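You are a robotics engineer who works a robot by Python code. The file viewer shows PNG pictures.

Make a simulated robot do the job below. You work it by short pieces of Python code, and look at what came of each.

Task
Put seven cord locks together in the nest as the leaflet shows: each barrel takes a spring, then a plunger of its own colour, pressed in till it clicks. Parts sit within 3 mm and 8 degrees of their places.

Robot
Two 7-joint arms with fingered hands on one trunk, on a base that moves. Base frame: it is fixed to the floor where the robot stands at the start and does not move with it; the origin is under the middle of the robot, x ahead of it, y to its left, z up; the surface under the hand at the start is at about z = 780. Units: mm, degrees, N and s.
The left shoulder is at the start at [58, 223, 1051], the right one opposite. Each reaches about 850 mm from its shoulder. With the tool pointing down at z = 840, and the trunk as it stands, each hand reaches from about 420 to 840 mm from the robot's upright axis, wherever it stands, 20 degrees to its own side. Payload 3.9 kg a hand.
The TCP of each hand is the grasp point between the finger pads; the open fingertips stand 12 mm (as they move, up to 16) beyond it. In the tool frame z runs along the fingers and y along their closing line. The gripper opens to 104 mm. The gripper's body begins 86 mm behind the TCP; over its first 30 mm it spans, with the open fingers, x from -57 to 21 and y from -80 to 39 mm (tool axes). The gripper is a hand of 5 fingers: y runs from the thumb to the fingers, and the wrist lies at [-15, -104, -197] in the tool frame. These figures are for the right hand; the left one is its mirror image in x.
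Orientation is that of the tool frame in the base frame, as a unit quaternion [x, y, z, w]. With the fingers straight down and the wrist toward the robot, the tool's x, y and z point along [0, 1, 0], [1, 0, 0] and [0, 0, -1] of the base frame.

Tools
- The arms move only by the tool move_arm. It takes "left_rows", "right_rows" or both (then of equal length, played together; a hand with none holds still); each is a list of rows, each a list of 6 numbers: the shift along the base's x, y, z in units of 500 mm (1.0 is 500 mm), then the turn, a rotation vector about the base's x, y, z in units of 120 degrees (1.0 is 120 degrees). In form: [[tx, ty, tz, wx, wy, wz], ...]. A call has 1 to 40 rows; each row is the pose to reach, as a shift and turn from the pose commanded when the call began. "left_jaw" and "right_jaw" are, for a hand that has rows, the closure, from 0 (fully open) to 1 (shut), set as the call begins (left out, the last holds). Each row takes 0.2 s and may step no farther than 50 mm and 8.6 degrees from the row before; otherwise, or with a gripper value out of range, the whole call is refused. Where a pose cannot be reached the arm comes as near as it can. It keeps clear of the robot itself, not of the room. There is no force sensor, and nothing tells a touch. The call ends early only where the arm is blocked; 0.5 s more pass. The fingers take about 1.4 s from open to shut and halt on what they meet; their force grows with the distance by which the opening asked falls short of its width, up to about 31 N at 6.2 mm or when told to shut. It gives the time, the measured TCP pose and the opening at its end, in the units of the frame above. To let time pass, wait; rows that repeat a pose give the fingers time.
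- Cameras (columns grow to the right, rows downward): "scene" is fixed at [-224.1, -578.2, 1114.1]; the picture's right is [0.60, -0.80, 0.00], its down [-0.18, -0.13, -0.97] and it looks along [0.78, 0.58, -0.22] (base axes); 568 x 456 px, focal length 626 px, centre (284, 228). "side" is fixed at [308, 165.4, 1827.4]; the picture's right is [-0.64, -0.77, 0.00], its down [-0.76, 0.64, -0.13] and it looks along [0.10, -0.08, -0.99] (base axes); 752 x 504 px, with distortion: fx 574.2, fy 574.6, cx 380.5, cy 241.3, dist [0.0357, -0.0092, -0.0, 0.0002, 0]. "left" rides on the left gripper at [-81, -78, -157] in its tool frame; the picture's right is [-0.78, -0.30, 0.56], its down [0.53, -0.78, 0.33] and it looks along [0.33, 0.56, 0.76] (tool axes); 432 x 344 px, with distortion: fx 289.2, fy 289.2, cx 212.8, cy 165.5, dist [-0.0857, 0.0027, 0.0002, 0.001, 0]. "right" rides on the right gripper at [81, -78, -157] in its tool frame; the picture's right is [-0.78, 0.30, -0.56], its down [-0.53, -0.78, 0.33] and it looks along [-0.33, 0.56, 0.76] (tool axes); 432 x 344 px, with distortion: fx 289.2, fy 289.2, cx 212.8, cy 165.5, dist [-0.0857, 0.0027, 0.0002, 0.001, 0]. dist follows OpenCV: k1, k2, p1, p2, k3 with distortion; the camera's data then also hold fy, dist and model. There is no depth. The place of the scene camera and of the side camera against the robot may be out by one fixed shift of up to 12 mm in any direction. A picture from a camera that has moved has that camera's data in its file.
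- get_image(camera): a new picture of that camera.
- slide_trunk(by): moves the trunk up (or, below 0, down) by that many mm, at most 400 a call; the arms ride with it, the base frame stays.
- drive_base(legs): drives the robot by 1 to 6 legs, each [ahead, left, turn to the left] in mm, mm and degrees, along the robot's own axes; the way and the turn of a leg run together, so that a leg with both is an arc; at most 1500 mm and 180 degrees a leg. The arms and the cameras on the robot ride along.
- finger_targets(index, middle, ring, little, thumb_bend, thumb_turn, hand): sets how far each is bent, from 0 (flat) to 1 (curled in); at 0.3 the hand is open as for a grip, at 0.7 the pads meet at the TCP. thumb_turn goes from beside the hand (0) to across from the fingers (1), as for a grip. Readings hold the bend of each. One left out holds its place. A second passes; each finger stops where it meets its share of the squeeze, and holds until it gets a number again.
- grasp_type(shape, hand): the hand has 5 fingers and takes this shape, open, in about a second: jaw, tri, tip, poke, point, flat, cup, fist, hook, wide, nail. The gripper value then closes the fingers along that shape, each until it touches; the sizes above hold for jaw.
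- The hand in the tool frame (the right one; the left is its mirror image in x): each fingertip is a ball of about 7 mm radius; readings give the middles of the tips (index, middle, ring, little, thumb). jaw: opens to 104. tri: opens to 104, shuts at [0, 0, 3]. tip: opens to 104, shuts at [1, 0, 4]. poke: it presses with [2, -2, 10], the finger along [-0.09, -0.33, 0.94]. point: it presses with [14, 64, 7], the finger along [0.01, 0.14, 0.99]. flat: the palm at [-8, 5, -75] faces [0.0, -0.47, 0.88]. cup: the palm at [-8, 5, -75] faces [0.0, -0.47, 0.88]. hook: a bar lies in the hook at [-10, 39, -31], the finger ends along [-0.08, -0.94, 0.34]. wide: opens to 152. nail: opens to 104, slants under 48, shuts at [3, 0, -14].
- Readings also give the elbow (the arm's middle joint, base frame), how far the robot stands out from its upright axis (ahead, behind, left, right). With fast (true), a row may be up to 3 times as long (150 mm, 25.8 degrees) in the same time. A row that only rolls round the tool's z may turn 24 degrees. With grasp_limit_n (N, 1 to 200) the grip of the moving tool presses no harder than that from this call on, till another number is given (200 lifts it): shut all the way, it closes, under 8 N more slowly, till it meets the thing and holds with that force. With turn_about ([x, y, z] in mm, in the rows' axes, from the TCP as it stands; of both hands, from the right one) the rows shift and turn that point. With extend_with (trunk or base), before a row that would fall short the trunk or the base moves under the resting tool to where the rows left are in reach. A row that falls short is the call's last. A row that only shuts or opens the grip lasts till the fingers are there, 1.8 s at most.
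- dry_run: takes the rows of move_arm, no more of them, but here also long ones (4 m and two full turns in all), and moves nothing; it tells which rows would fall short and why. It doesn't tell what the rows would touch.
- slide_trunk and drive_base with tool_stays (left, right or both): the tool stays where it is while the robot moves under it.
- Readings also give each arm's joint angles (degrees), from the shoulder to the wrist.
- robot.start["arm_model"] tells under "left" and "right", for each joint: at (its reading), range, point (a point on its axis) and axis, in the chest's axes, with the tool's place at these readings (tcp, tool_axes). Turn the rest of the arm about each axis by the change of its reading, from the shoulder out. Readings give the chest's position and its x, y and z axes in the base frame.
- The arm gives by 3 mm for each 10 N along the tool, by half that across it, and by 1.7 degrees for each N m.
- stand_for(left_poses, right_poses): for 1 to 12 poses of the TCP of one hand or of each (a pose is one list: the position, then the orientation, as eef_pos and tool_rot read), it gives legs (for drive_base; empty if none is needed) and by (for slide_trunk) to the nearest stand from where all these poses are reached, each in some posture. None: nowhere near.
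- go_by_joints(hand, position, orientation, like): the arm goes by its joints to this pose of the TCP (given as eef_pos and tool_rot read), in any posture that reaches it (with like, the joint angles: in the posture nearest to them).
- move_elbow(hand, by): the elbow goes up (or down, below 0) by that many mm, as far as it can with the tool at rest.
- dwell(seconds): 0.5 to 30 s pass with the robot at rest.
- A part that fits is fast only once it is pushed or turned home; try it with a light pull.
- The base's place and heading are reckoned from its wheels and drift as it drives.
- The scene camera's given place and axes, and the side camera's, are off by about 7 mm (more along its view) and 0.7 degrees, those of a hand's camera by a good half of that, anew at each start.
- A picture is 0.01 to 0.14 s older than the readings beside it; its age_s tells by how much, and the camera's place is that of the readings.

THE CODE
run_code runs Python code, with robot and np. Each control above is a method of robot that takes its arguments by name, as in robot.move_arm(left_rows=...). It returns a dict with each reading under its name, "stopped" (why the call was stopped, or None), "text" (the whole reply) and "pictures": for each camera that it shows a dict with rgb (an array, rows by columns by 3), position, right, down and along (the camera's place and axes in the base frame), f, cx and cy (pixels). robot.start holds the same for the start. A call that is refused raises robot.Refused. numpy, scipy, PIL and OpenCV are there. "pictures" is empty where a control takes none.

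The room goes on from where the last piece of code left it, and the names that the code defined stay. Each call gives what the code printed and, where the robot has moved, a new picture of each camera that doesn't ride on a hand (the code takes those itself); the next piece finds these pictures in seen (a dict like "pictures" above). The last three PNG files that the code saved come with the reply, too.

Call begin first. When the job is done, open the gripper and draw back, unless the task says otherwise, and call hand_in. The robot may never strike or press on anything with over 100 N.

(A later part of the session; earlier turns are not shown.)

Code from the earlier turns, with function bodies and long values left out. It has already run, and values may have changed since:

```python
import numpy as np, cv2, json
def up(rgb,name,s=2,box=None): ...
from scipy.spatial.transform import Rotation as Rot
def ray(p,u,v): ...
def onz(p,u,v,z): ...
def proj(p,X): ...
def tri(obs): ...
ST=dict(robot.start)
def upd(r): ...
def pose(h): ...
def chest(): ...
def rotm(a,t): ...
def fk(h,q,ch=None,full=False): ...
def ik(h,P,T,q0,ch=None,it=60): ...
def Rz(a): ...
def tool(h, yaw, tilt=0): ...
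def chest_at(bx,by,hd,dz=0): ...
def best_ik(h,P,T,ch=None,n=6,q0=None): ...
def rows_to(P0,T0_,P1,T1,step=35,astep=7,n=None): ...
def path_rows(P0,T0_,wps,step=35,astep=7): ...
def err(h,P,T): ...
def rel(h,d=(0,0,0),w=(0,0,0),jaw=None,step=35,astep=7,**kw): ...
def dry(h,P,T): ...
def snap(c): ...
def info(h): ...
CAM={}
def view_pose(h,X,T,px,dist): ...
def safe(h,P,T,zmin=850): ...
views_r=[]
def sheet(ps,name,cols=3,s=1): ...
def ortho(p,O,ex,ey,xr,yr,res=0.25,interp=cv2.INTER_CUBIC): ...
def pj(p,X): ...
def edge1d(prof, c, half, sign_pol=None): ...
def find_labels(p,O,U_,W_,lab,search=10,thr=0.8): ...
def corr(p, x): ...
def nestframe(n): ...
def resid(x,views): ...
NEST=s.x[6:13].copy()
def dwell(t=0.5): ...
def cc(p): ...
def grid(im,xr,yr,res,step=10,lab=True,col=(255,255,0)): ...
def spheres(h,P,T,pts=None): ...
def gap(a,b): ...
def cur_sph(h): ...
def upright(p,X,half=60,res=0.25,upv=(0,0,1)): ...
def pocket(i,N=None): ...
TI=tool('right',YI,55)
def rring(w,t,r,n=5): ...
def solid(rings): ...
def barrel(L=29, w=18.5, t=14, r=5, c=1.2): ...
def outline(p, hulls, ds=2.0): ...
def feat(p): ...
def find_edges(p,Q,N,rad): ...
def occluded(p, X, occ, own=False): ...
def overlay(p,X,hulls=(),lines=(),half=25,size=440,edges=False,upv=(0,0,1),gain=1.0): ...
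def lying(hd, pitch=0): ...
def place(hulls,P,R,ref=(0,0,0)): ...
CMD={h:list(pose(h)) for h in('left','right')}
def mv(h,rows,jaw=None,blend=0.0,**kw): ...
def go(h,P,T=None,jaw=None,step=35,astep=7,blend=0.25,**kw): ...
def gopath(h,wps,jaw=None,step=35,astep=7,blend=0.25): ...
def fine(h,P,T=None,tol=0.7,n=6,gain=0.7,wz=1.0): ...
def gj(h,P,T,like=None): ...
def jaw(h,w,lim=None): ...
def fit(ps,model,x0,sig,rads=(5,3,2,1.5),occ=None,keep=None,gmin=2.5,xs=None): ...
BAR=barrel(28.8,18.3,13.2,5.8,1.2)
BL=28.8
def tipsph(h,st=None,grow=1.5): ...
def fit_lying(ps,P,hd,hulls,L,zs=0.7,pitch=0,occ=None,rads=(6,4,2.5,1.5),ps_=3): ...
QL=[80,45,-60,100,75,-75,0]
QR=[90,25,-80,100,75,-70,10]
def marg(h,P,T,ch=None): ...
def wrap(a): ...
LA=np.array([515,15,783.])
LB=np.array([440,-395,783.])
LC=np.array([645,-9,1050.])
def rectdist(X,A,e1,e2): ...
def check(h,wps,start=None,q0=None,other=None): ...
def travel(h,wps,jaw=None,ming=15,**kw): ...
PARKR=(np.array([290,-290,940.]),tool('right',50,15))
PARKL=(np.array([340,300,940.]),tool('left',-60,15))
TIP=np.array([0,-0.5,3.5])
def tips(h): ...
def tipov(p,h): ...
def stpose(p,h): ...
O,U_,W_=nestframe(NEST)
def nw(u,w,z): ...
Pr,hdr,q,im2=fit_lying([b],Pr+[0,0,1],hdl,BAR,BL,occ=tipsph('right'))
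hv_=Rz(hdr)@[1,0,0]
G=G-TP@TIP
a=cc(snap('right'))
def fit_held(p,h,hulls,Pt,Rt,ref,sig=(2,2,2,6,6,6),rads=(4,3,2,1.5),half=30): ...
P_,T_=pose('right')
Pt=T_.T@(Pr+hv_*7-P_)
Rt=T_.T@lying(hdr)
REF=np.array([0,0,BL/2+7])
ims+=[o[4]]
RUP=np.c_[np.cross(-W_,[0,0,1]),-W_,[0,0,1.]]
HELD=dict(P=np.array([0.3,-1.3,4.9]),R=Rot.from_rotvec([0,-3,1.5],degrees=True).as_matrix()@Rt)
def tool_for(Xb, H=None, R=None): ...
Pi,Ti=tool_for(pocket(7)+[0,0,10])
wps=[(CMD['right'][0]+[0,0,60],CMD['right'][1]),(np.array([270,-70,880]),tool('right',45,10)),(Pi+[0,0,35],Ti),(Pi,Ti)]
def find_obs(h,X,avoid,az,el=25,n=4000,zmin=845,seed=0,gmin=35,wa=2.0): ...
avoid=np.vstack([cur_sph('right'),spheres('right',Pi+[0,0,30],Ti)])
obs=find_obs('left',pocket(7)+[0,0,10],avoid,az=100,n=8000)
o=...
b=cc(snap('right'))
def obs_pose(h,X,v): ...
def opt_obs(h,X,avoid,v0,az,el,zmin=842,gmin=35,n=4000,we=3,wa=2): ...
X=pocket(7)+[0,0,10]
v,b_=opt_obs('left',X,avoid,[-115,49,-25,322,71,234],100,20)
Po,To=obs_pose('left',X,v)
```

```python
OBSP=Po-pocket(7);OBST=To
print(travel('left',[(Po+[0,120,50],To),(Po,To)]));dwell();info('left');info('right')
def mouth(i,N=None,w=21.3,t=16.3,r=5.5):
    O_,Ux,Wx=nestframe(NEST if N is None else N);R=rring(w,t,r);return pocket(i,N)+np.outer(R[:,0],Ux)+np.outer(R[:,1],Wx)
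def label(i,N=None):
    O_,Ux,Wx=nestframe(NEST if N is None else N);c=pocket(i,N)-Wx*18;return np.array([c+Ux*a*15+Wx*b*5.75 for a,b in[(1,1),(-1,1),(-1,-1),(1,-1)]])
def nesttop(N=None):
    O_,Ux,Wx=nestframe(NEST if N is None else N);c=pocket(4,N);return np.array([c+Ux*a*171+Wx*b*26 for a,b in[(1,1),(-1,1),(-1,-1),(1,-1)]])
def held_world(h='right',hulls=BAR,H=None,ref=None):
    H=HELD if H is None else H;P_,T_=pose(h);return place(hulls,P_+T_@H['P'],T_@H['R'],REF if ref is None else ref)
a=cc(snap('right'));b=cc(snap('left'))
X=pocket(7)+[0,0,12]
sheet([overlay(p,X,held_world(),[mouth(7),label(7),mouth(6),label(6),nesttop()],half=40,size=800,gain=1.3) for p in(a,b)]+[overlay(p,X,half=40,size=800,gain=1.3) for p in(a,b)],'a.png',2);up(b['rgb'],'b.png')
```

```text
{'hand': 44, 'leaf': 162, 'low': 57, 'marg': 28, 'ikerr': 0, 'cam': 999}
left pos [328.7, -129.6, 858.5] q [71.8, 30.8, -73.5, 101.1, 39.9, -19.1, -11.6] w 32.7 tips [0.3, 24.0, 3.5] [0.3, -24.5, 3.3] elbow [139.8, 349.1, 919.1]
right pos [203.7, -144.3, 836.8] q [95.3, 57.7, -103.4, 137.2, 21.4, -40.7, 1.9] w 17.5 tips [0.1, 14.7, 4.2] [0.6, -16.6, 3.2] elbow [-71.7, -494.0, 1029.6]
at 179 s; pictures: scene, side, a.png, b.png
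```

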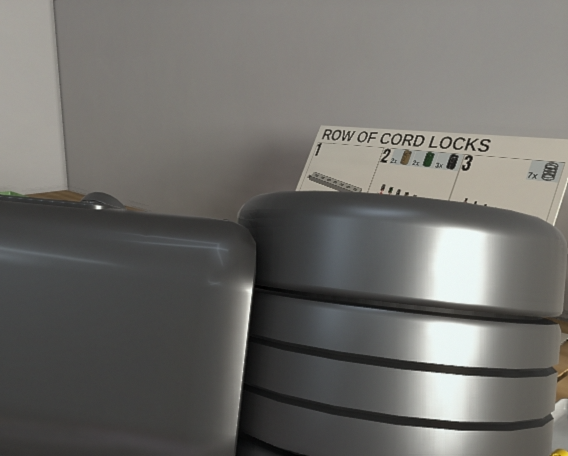

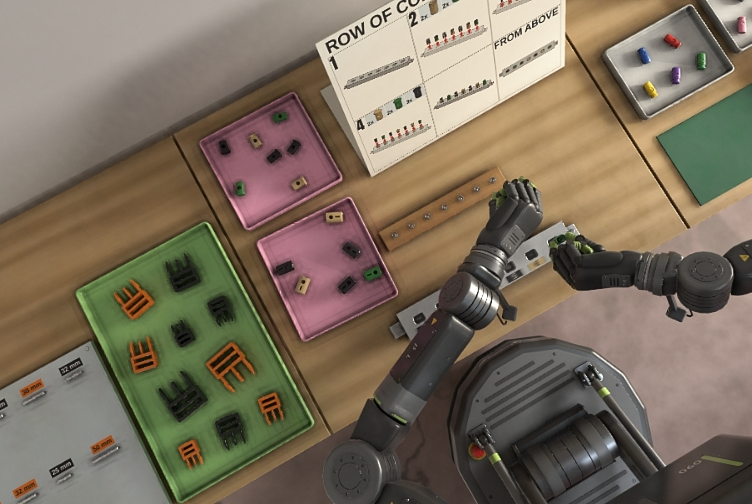

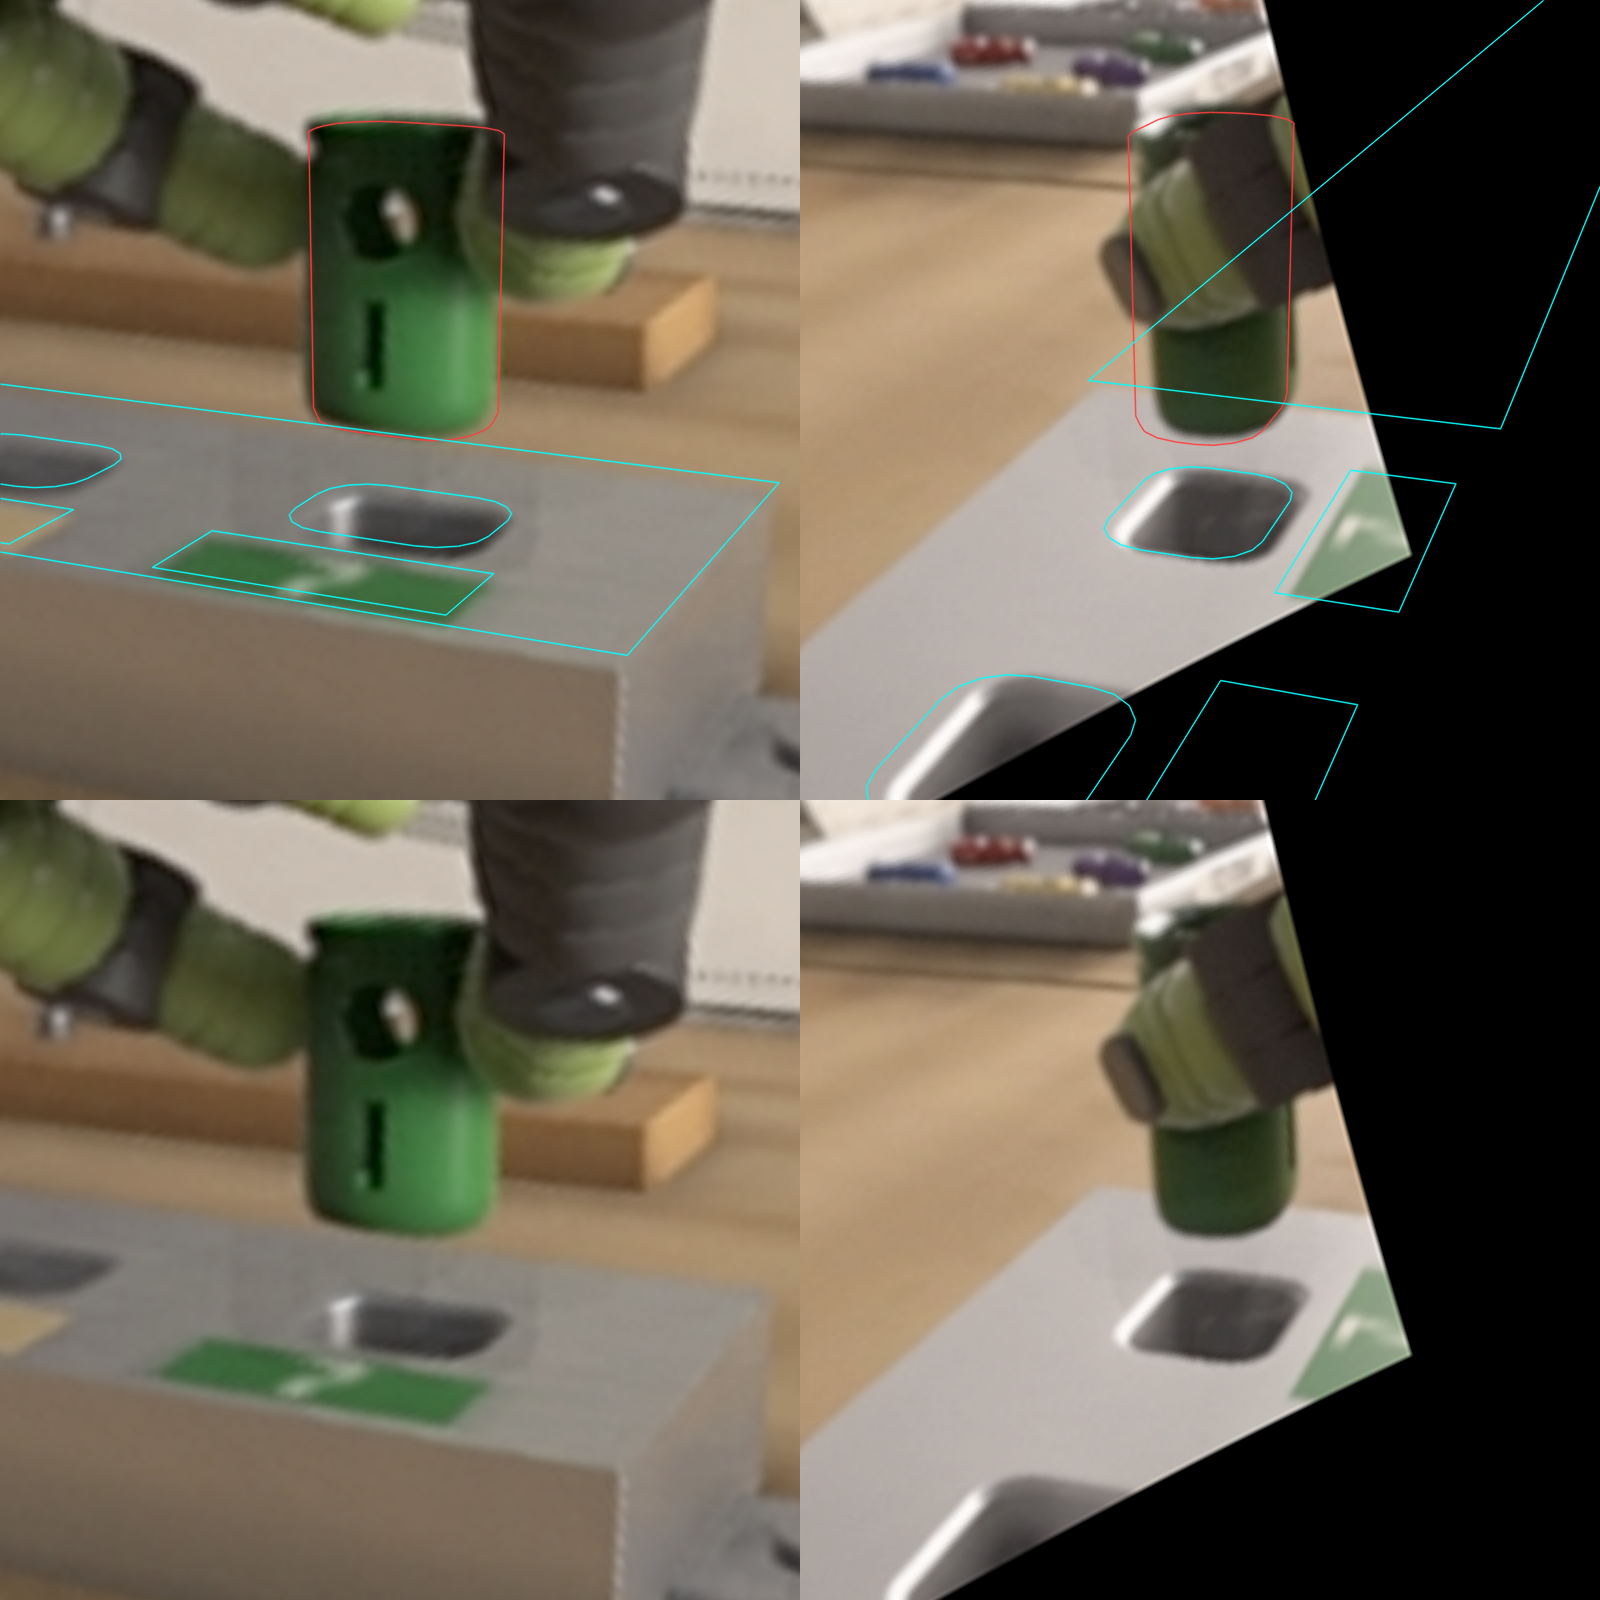

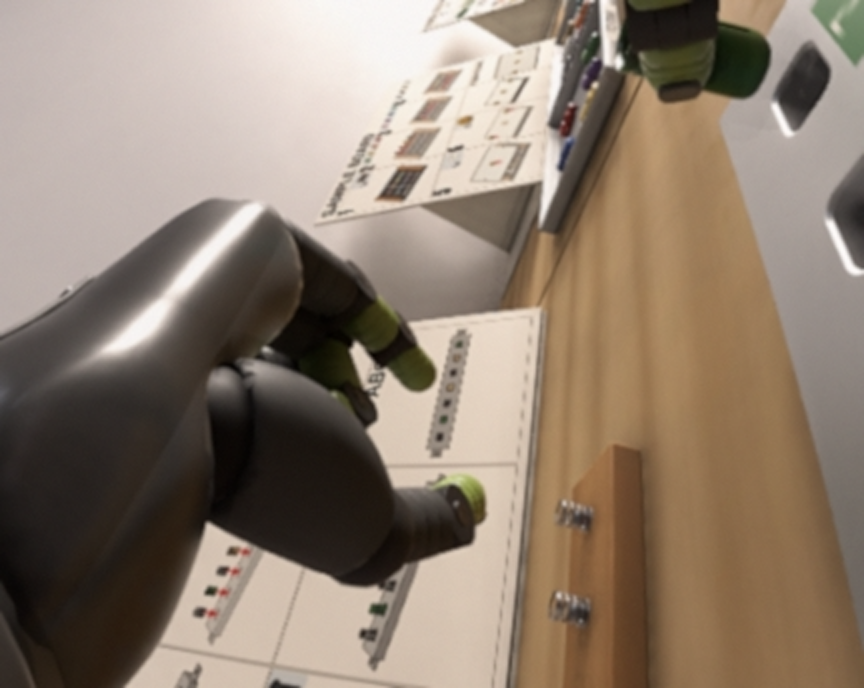

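```python
def look(i,hulls=BAR,half=32,size=560,z=12,lines=True):
    a=cc(snap('right'));b=cc(snap('left'));X=pocket(i)+[0,0,z]
    return a,b,[overlay(p,X,half=half,size=size,gain=1.3) for p in(a,b)]
tgt=pose('right')[0]+W_*0.9
print(fine('right',tgt+[0,0,-8.5],None,0.7,5),CMD['right'][0]-pose('right')[0])
a,b,im1=look(7)
sheet(im1,'a.png',2,1.4)
```

```text
[-1.02  0.54  0.2 ] [-1.44  0.24 -0.55]
at 183 s; pictures: scene, side, a.png
```

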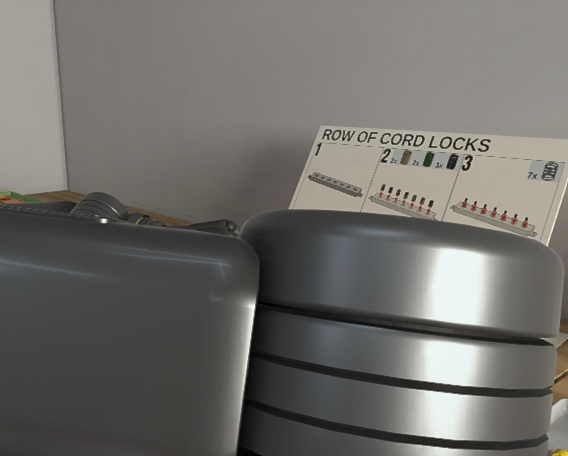

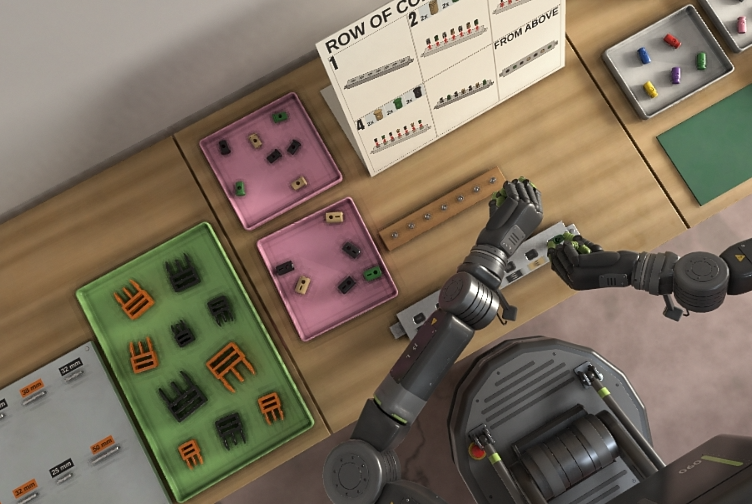

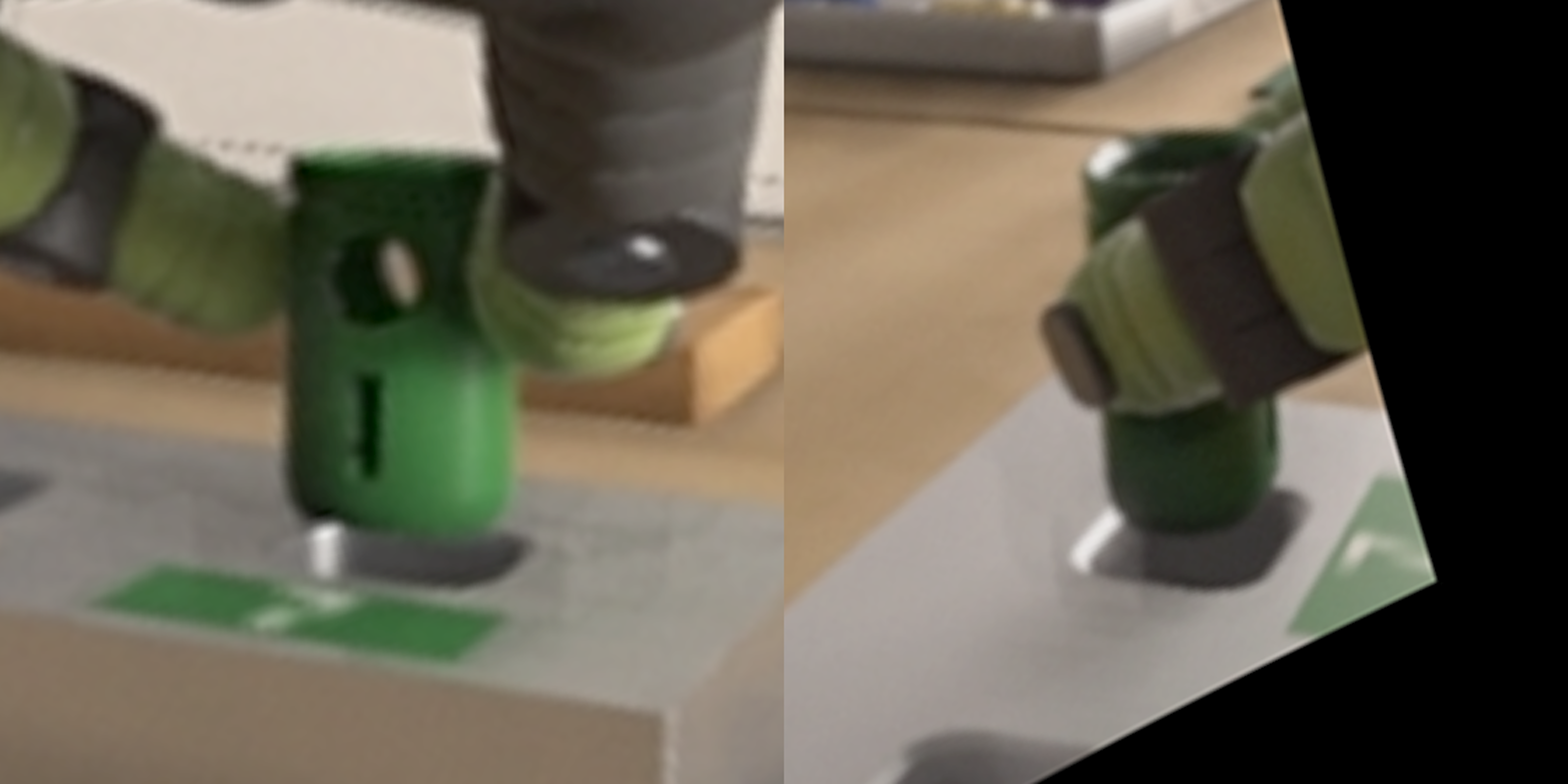

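```python
p0=pose('right')[0]
def descend(h,n,dz=2,lag=3.0,verbose=True,ref=None):
    p0=pose(h)[0] if ref is None else ref;b0=0
    for i in range(n):
        rel(h,[0,0,-dz]);d=pose(h)[0]-p0;l=pose(h)[0][2]-CMD[h][0][2]
        if verbose:print('  u %.1f w %.1f z %.1f lag %.1f'%(d@U_,d@W_,d[2],l),ST[h+'_width'])
        if l>lag:return False
    return True
rel('right',W_*0.8)
descend('right',4,ref=p0);a,b,im1=look(7)
descend('right',4,ref=p0);a,b,im2=look(7)
sheet(im1+im2,'a.png',2,1.2)
```

```text
u 0.3 w 0.7 z -2.7 lag -0.1 17.5
  u -1.4 w 0.9 z -3.7 lag 0.9 17.6
  u -0.5 w 1.2 z -6.1 lag 0.5 17.4
  u -0.2 w 0.8 z -8.9 lag -0.3 17.4
  u -0.9 w 0.5 z -9.3 lag 1.3 17.4
  u 0.8 w 0.4 z -12.6 lag -0.0 17.4
  u -1.2 w -0.3 z -13.1 lag 1.5 16.2
  u -0.5 w -1.4 z -15.2 lag 1.4 16.5
at 188 s; pictures: scene, side, a.png
```

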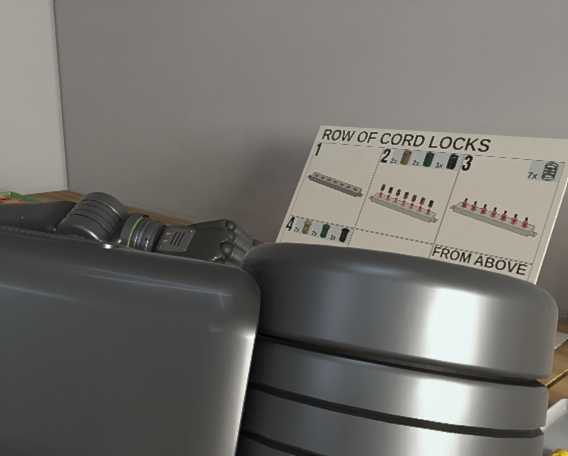

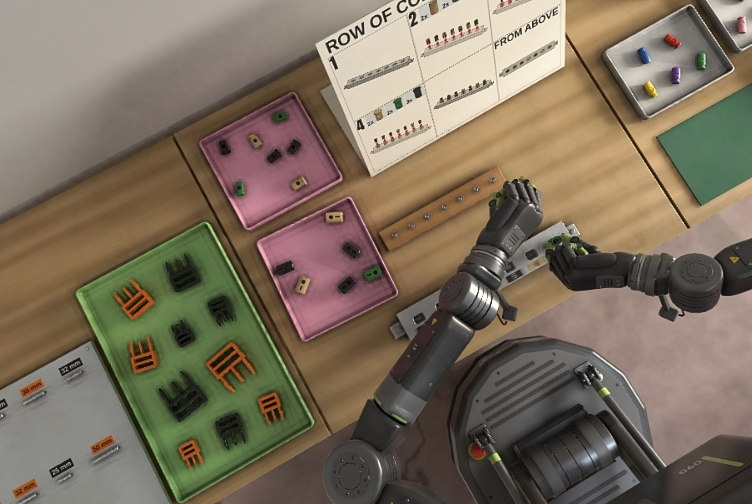

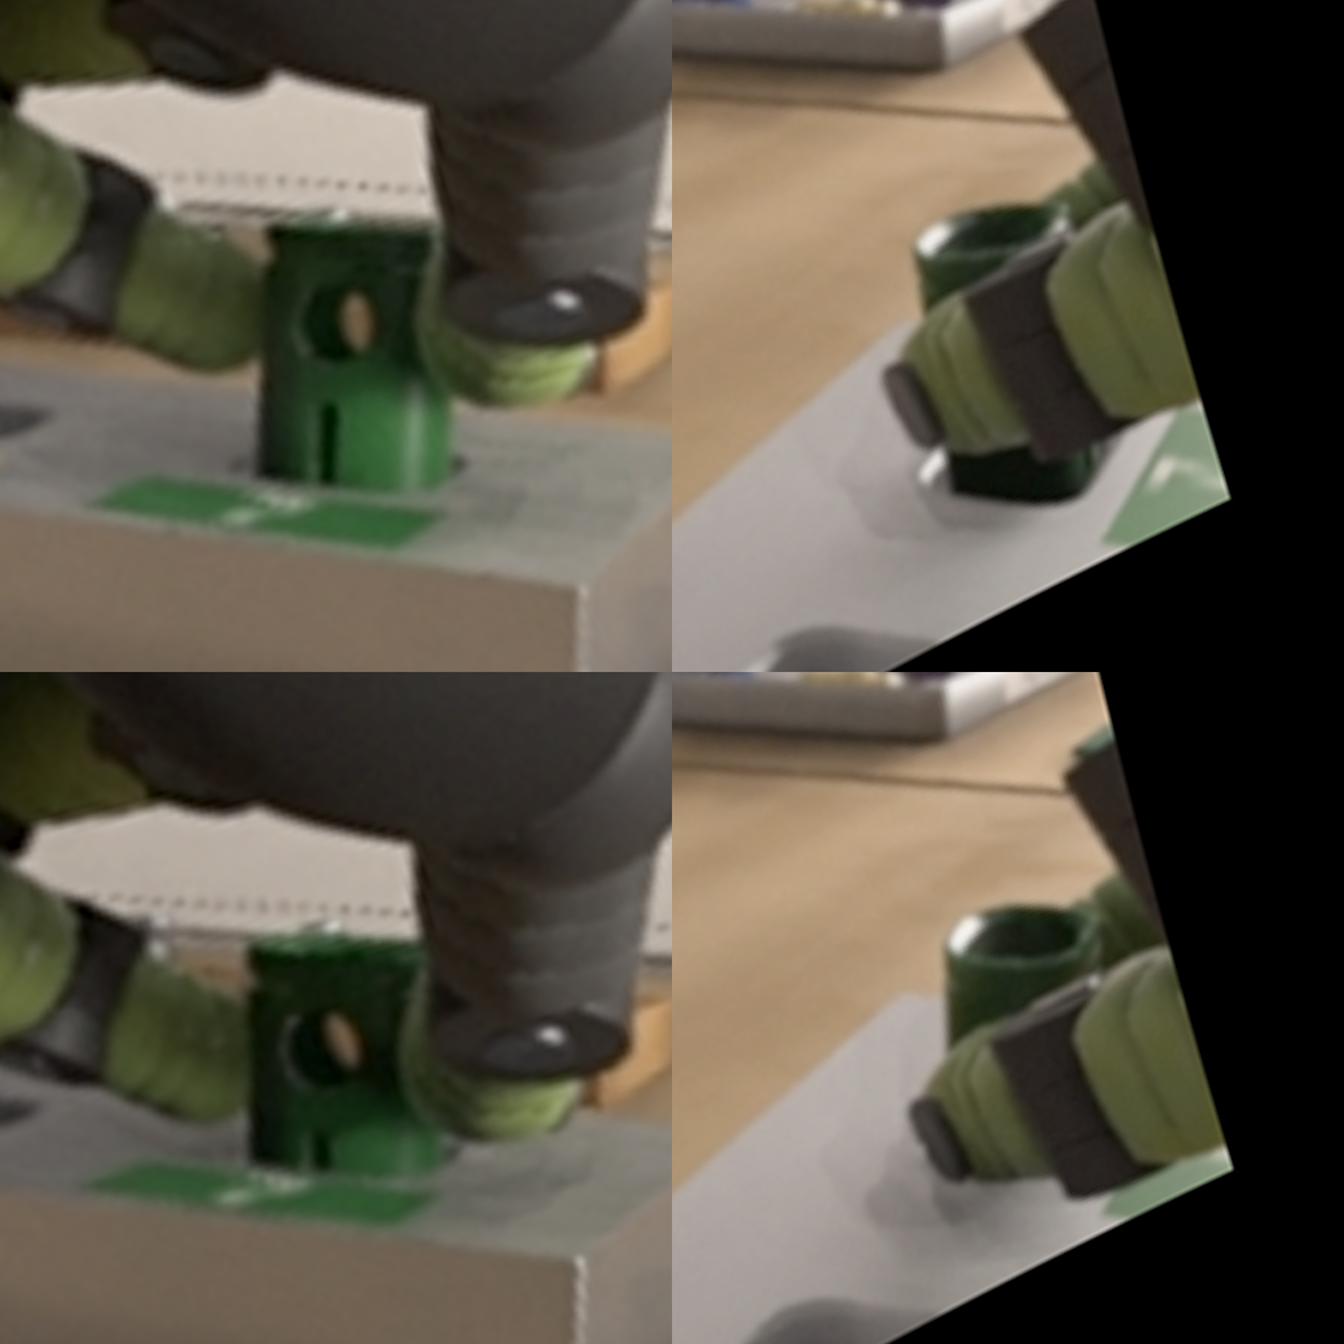

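```python
jaw('right',28);dwell();info('right');a,b,im1=look(7)
rel('right',[0,0,30],step=6);dwell();a,b,im2=look(7)
sheet(im1+im2,'a.png',2,1.2)
```

```text
right pos [203.7, -145.7, 812.7] q [90.0, 57.3, -103.1, 135.4, 15.6, -39.6, 3.1] w 25.6 tips [-0.1, 19.6, 4.0] [0.0, -20.9, 3.2] elbow [-73.1, -489.7, 1013.6]
at 192 s; pictures: scene, side, a.png
```

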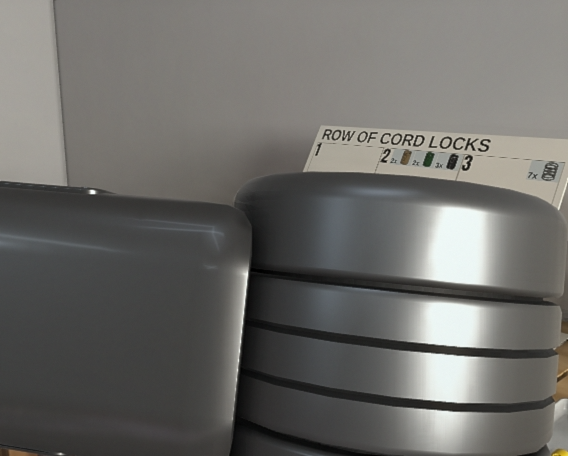

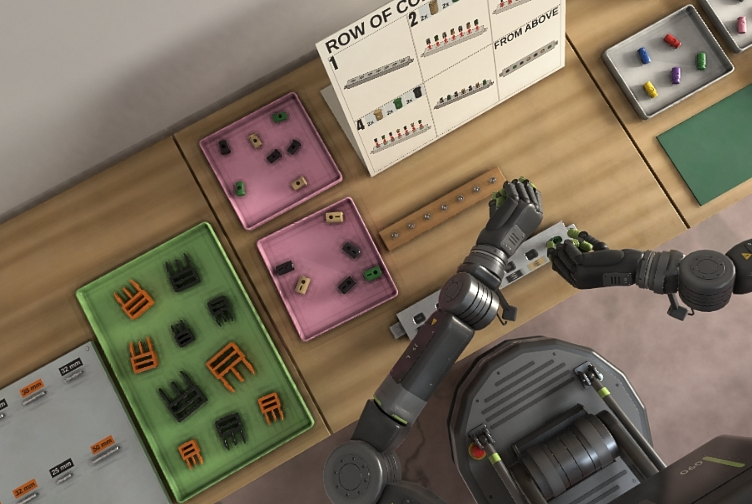

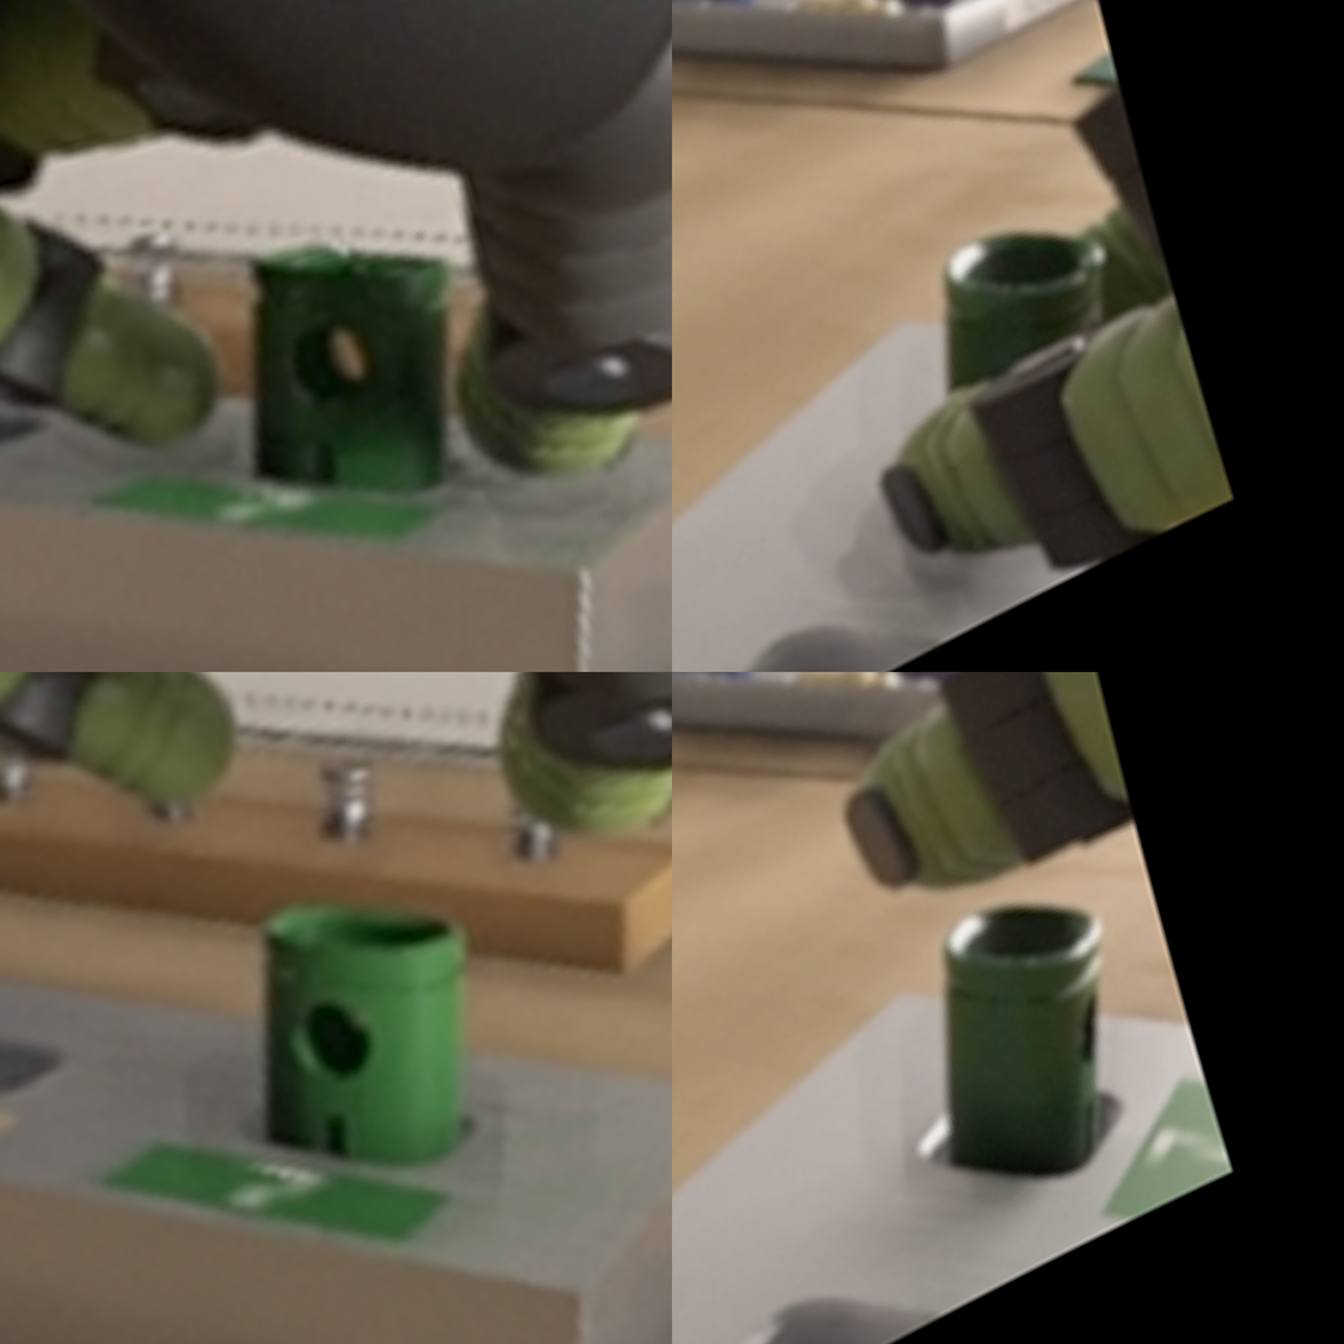

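```python
def fit_standing(p,i,hulls=BAR,z0=792,occ=None,P0=None):
    def model(x,k): return place(hulls,x[:3],RUP)
    X=pocket(i).copy();X[2]=z0
    if P0 is not None:X=P0
    x,q=fit([p],model,X,[1.2,1.2,2],occ=occ,keep=lambda X,k:X[:,2]>806,rads=(4,3,2,1.5))
    return x,q,overlay(p,pocket(i)+[0,0,12],model(x,0),half=32,size=560,gain=1.3,edges=True)
for p in(a,b):
    x,q,im=fit_standing(p,7,occ=tipsph('right'));print(x-pocket(7),q)
jaw('right',5,8);dwell();info('right')
T=CMD['right'][1];G=pocket(7)+[0,0,34]-T@TIP
go('right',G,T);print(fine('right',G,T,1.0,3))
descend('right',7,2,3.8,ref=G)
a,b,im1=look(7)
rel('right',[0,0,25],step=8);dwell();a,b,im2=look(7)
for p in(a,b):
    x,q,im=fit_standing(p,7,occ=tipsph('right'));print(x-pocket(7),q)
sheet(im1+im2,'a.png',2,1.2)
```

```text
[ 0.72 -2.38 -8.86] {'n': 36, 'med': 0.11, 'sd': array([0.94, 0.24, 0.27])}
[ -1.5   -2.19 -10.12] {'n': 48, 'med': 0.19, 'sd': array([0.21, 1.11, 0.35])}
right pos [205.9, -146.3, 841.3] q [95.9, 57.8, -103.7, 136.8, 22.3, -40.2, 1.6] w 2.5 tips [1.4, 10.0, 4.5] [-0.1, -9.9, 2.7] elbow [-74.9, -493.6, 1034.9]
[ 0.24 -0.07  0.12]
  u 0.2 w -1.3 z -2.5 lag -0.3 2.5
  u 0.5 w -1.6 z -3.7 lag 0.5 2.5
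  u -0.5 w -0.1 z -5.8 lag 0.4 2.5
  u -0.9 w -0.2 z -6.9 lag 1.3 3.5
  u -2.3 w -1.5 z -8.5 lag 1.7 5.5
  u -2.5 w -1.2 z -8.6 lag 3.6 5.1
  u -3.0 w -0.5 z -10.2 lag 4.0 5.6
[ 0.46 -1.51 -9.65] {'n': 35, 'med': 0.12, 'sd': array([0.95, 0.24, 0.32])}
[ -1.3   -2.98 -10.91] {'n': 50, 'med': 0.24, 'sd': array([0.19, 1.02, 0.32])}
at 203 s; pictures: scene, side, a.png
```

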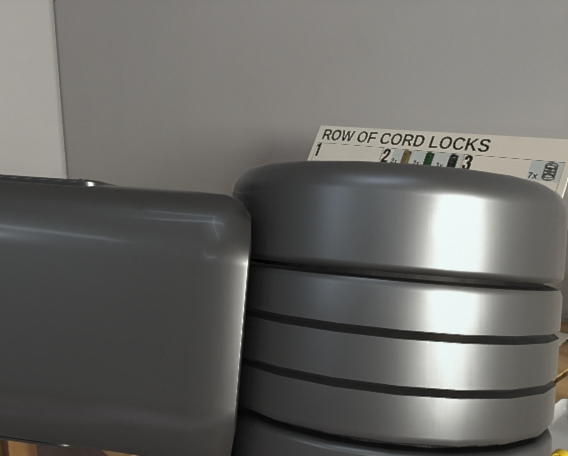

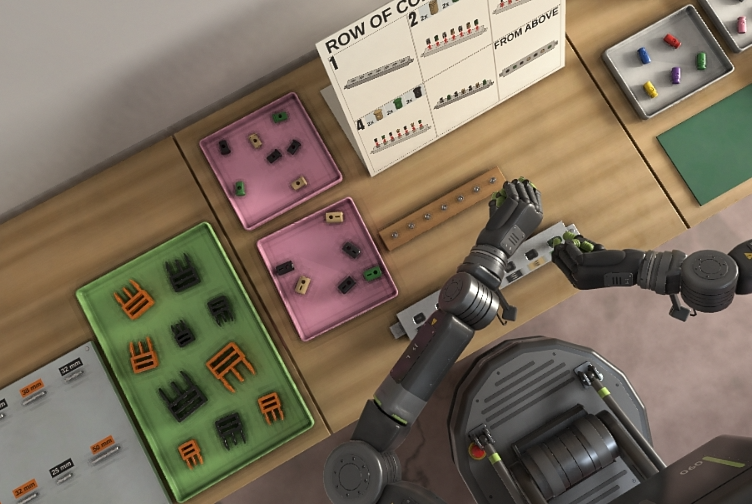

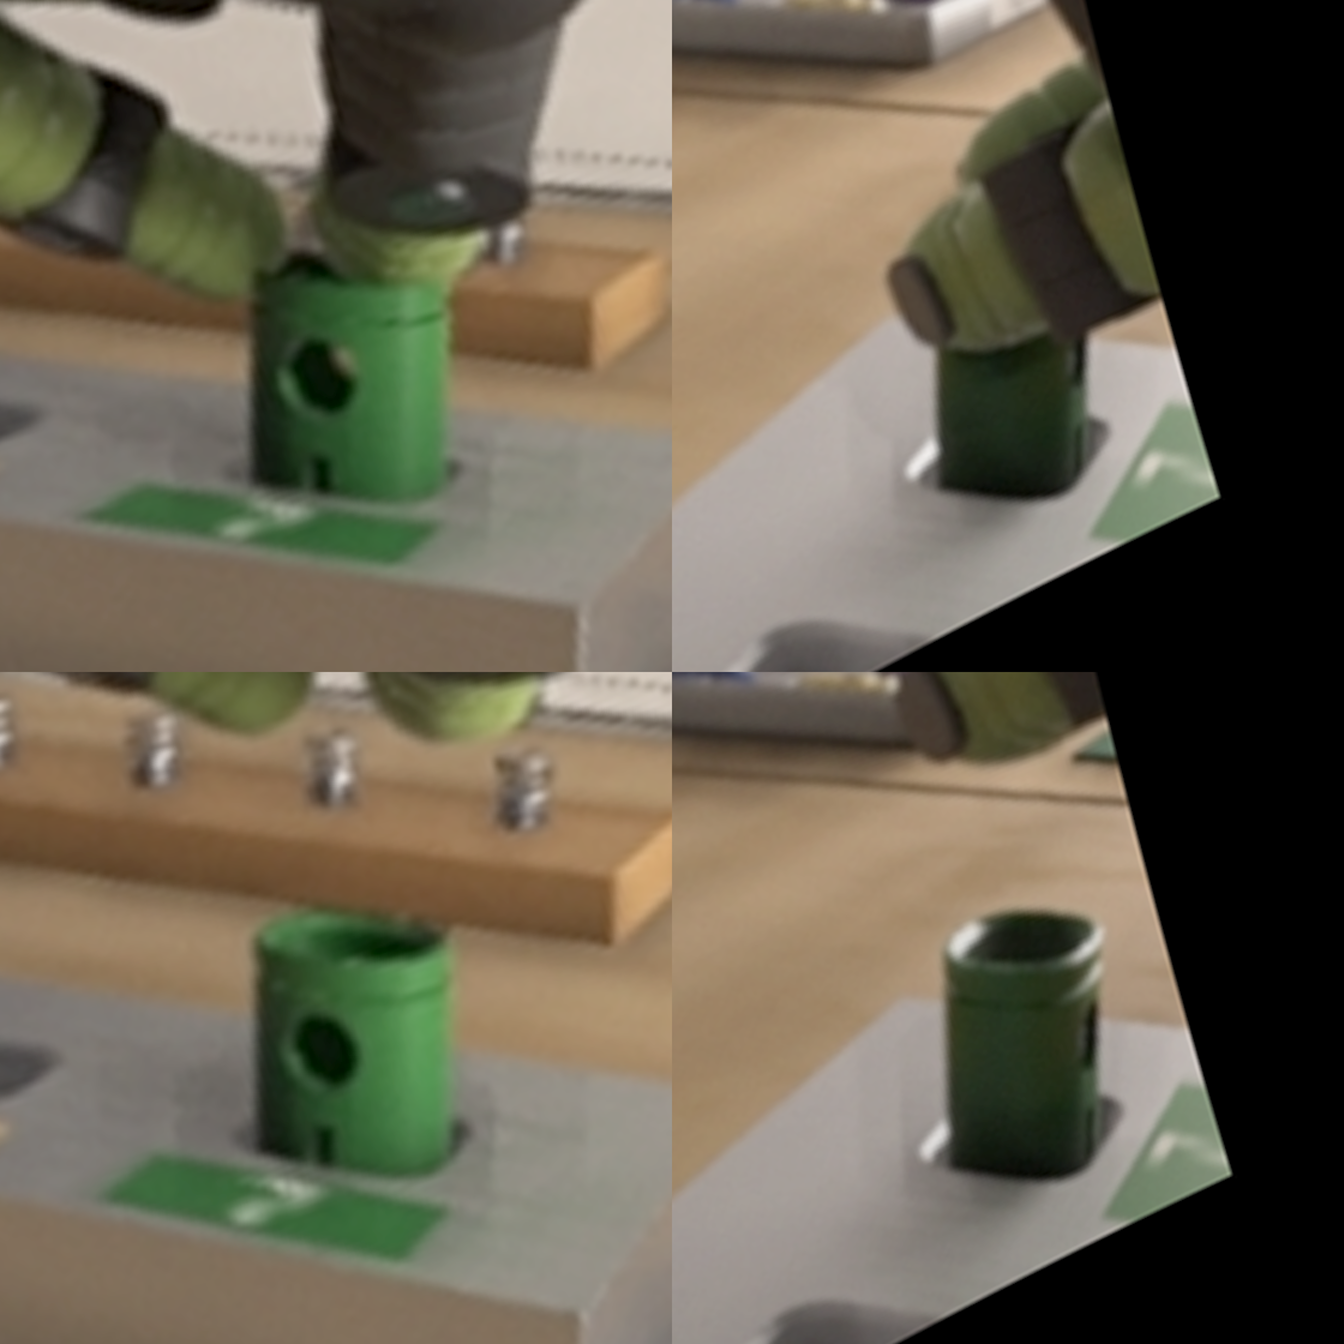

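```python
ims=[]
for z in(792,):
    for p in views_r[:10]:
        X=pocket(5).copy();X[2]=z
        im=ortho(cc(p),X,U_,W_,(-17,17),(-17,17),0.1);im=(255*np.clip(im/130.,0,1)**0.8).astype(np.uint8)
        R=rring(18.8,13.8,5.5);cv2.polylines(im,[np.int32(np.c_[170+R[:,0]*10,170-R[:,1]*10])],True,(255,0,0),1);ims.append(im)
sheet(ims,'a.png',5)
print(travel('left',[(Po+[0,120,60],To),PARKL]))
# leaflet close-up with the right camera
def leafpt(a,b): return LA+(LB-LA)*a+(LC-LA)*b
lv=[]
for (a_,b_),in[((0.5,0.2),)]:
    X=leafpt(a_,b_);T=tool('right',25,35);P=view_pose('right',X,T,(130,110),240);print(X,P)
    wps=[(CMD['right'][0]+[0,0,50],CMD['right'][1]),(P,T)];print(check('right',wps))
```

```text
{'hand': 51, 'leaf': 173, 'low': 78, 'marg': 28, 'ikerr': 0, 'cam': 999}
[ 503.5 -194.8  836.4] [ 465.86 -261.32  913.45]
{'hand': 371, 'leaf': 31, 'low': 140, 'marg': 5, 'ikerr': 0, 'cam': 177}
at 206 s; pictures: scene, side, a.png
```

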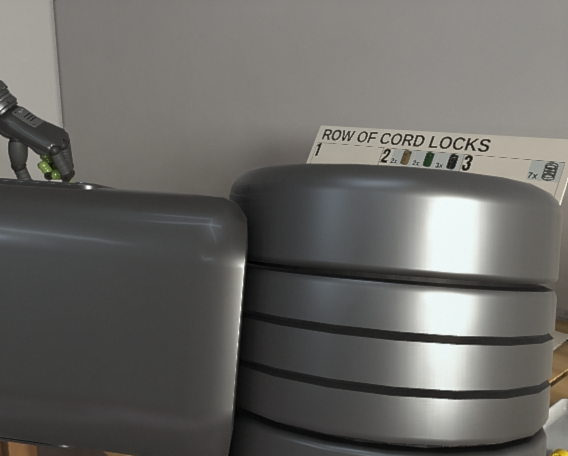

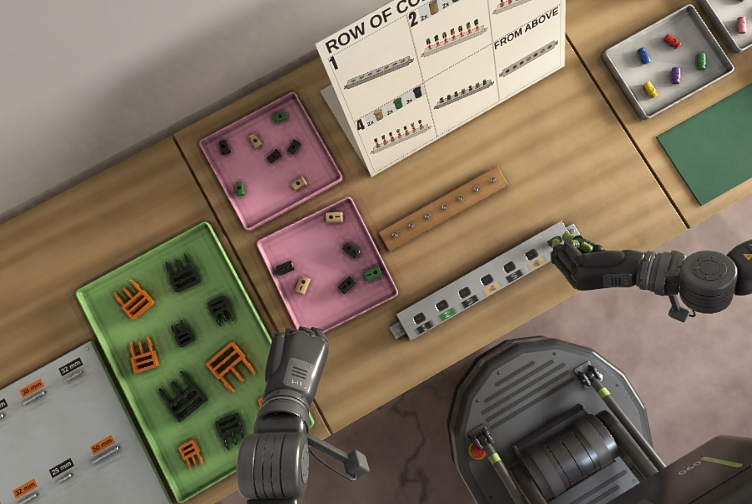

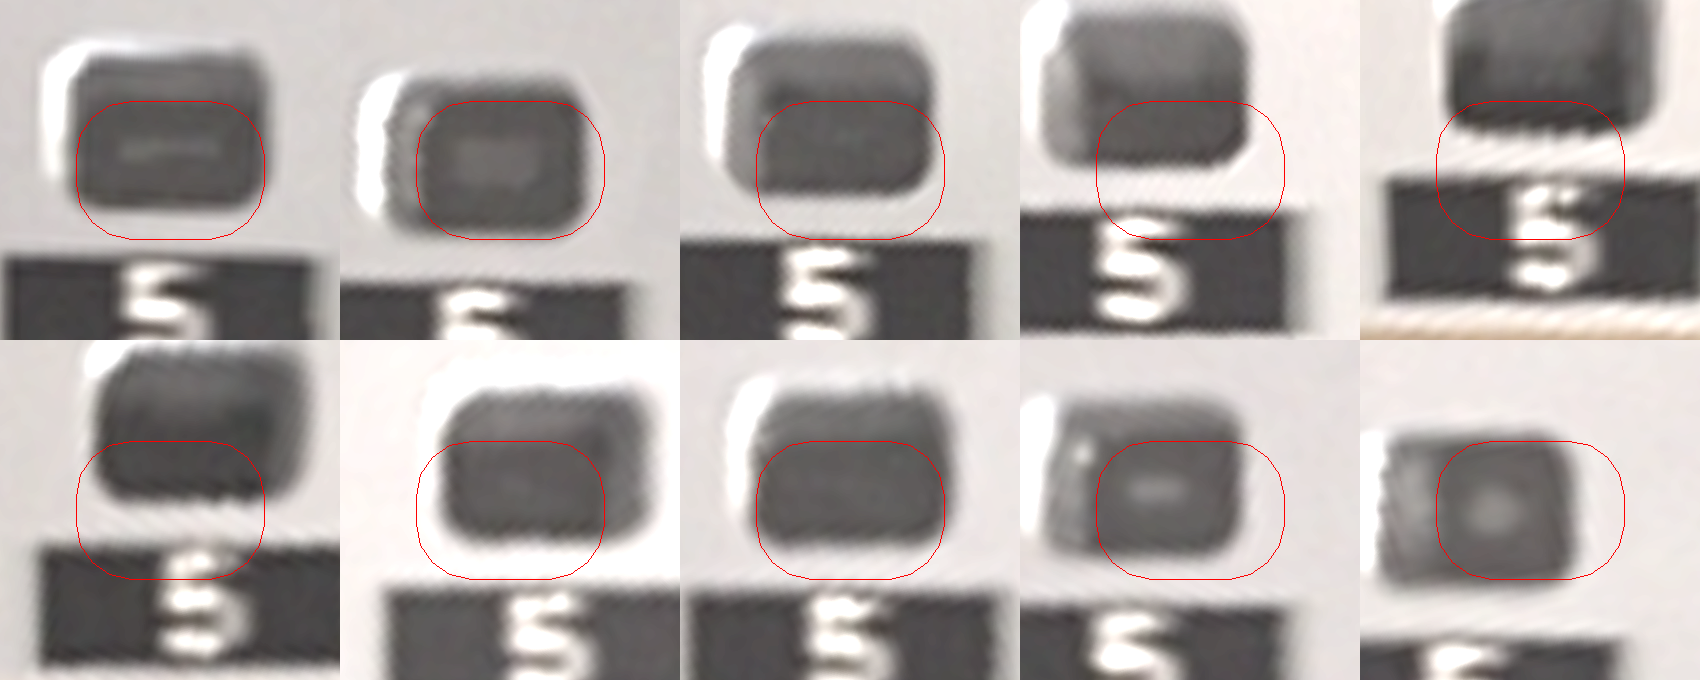

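```python
e1=(LB-LA)/np.linalg.norm(LB-LA);e2=(LC-LA)-e1*((LC-LA)@e1);e2/=np.linalg.norm(e2)
lv=[];first=True
for (a_,b_),T,px,d in[((0.42,0.22),tool('right',25,35),(120,110),255),((0.6,0.7),tool('right',30,55),(150,100),270)]:
    X=leafpt(a_,b_);P=view_pose('right',X,T,px,d)
    wps=([(CMD['right'][0]+[0,0,50],CMD['right'][1])] if first else [])+[(P,T)];first=False
    print(travel('right',wps,jaw=1-34/104));dwell();lv.append(cc(snap('right')))
up(ortho(lv[0],LA,e1,e2,(0,420),(0,160),0.25),'a.png',1);up(ortho(lv[1],LA,e1,e2,(100,420),(120,300),0.22),'b.png',1)
print(travel('right',[(np.array([330,-250,960]),tool('right',40,30)),PARKR]))
```

```text
{'hand': 341, 'leaf': 43, 'low': 148, 'marg': 5, 'ikerr': 0, 'cam': 177}
{'hand': 354, 'leaf': 52, 'low': 226, 'marg': 44, 'ikerr': 0, 'cam': 351}
{'hand': 407, 'leaf': 99, 'low': 237, 'marg': 41, 'ikerr': 0, 'cam': 187}
at 214 s; pictures: scene, side, a.png, b.png
```

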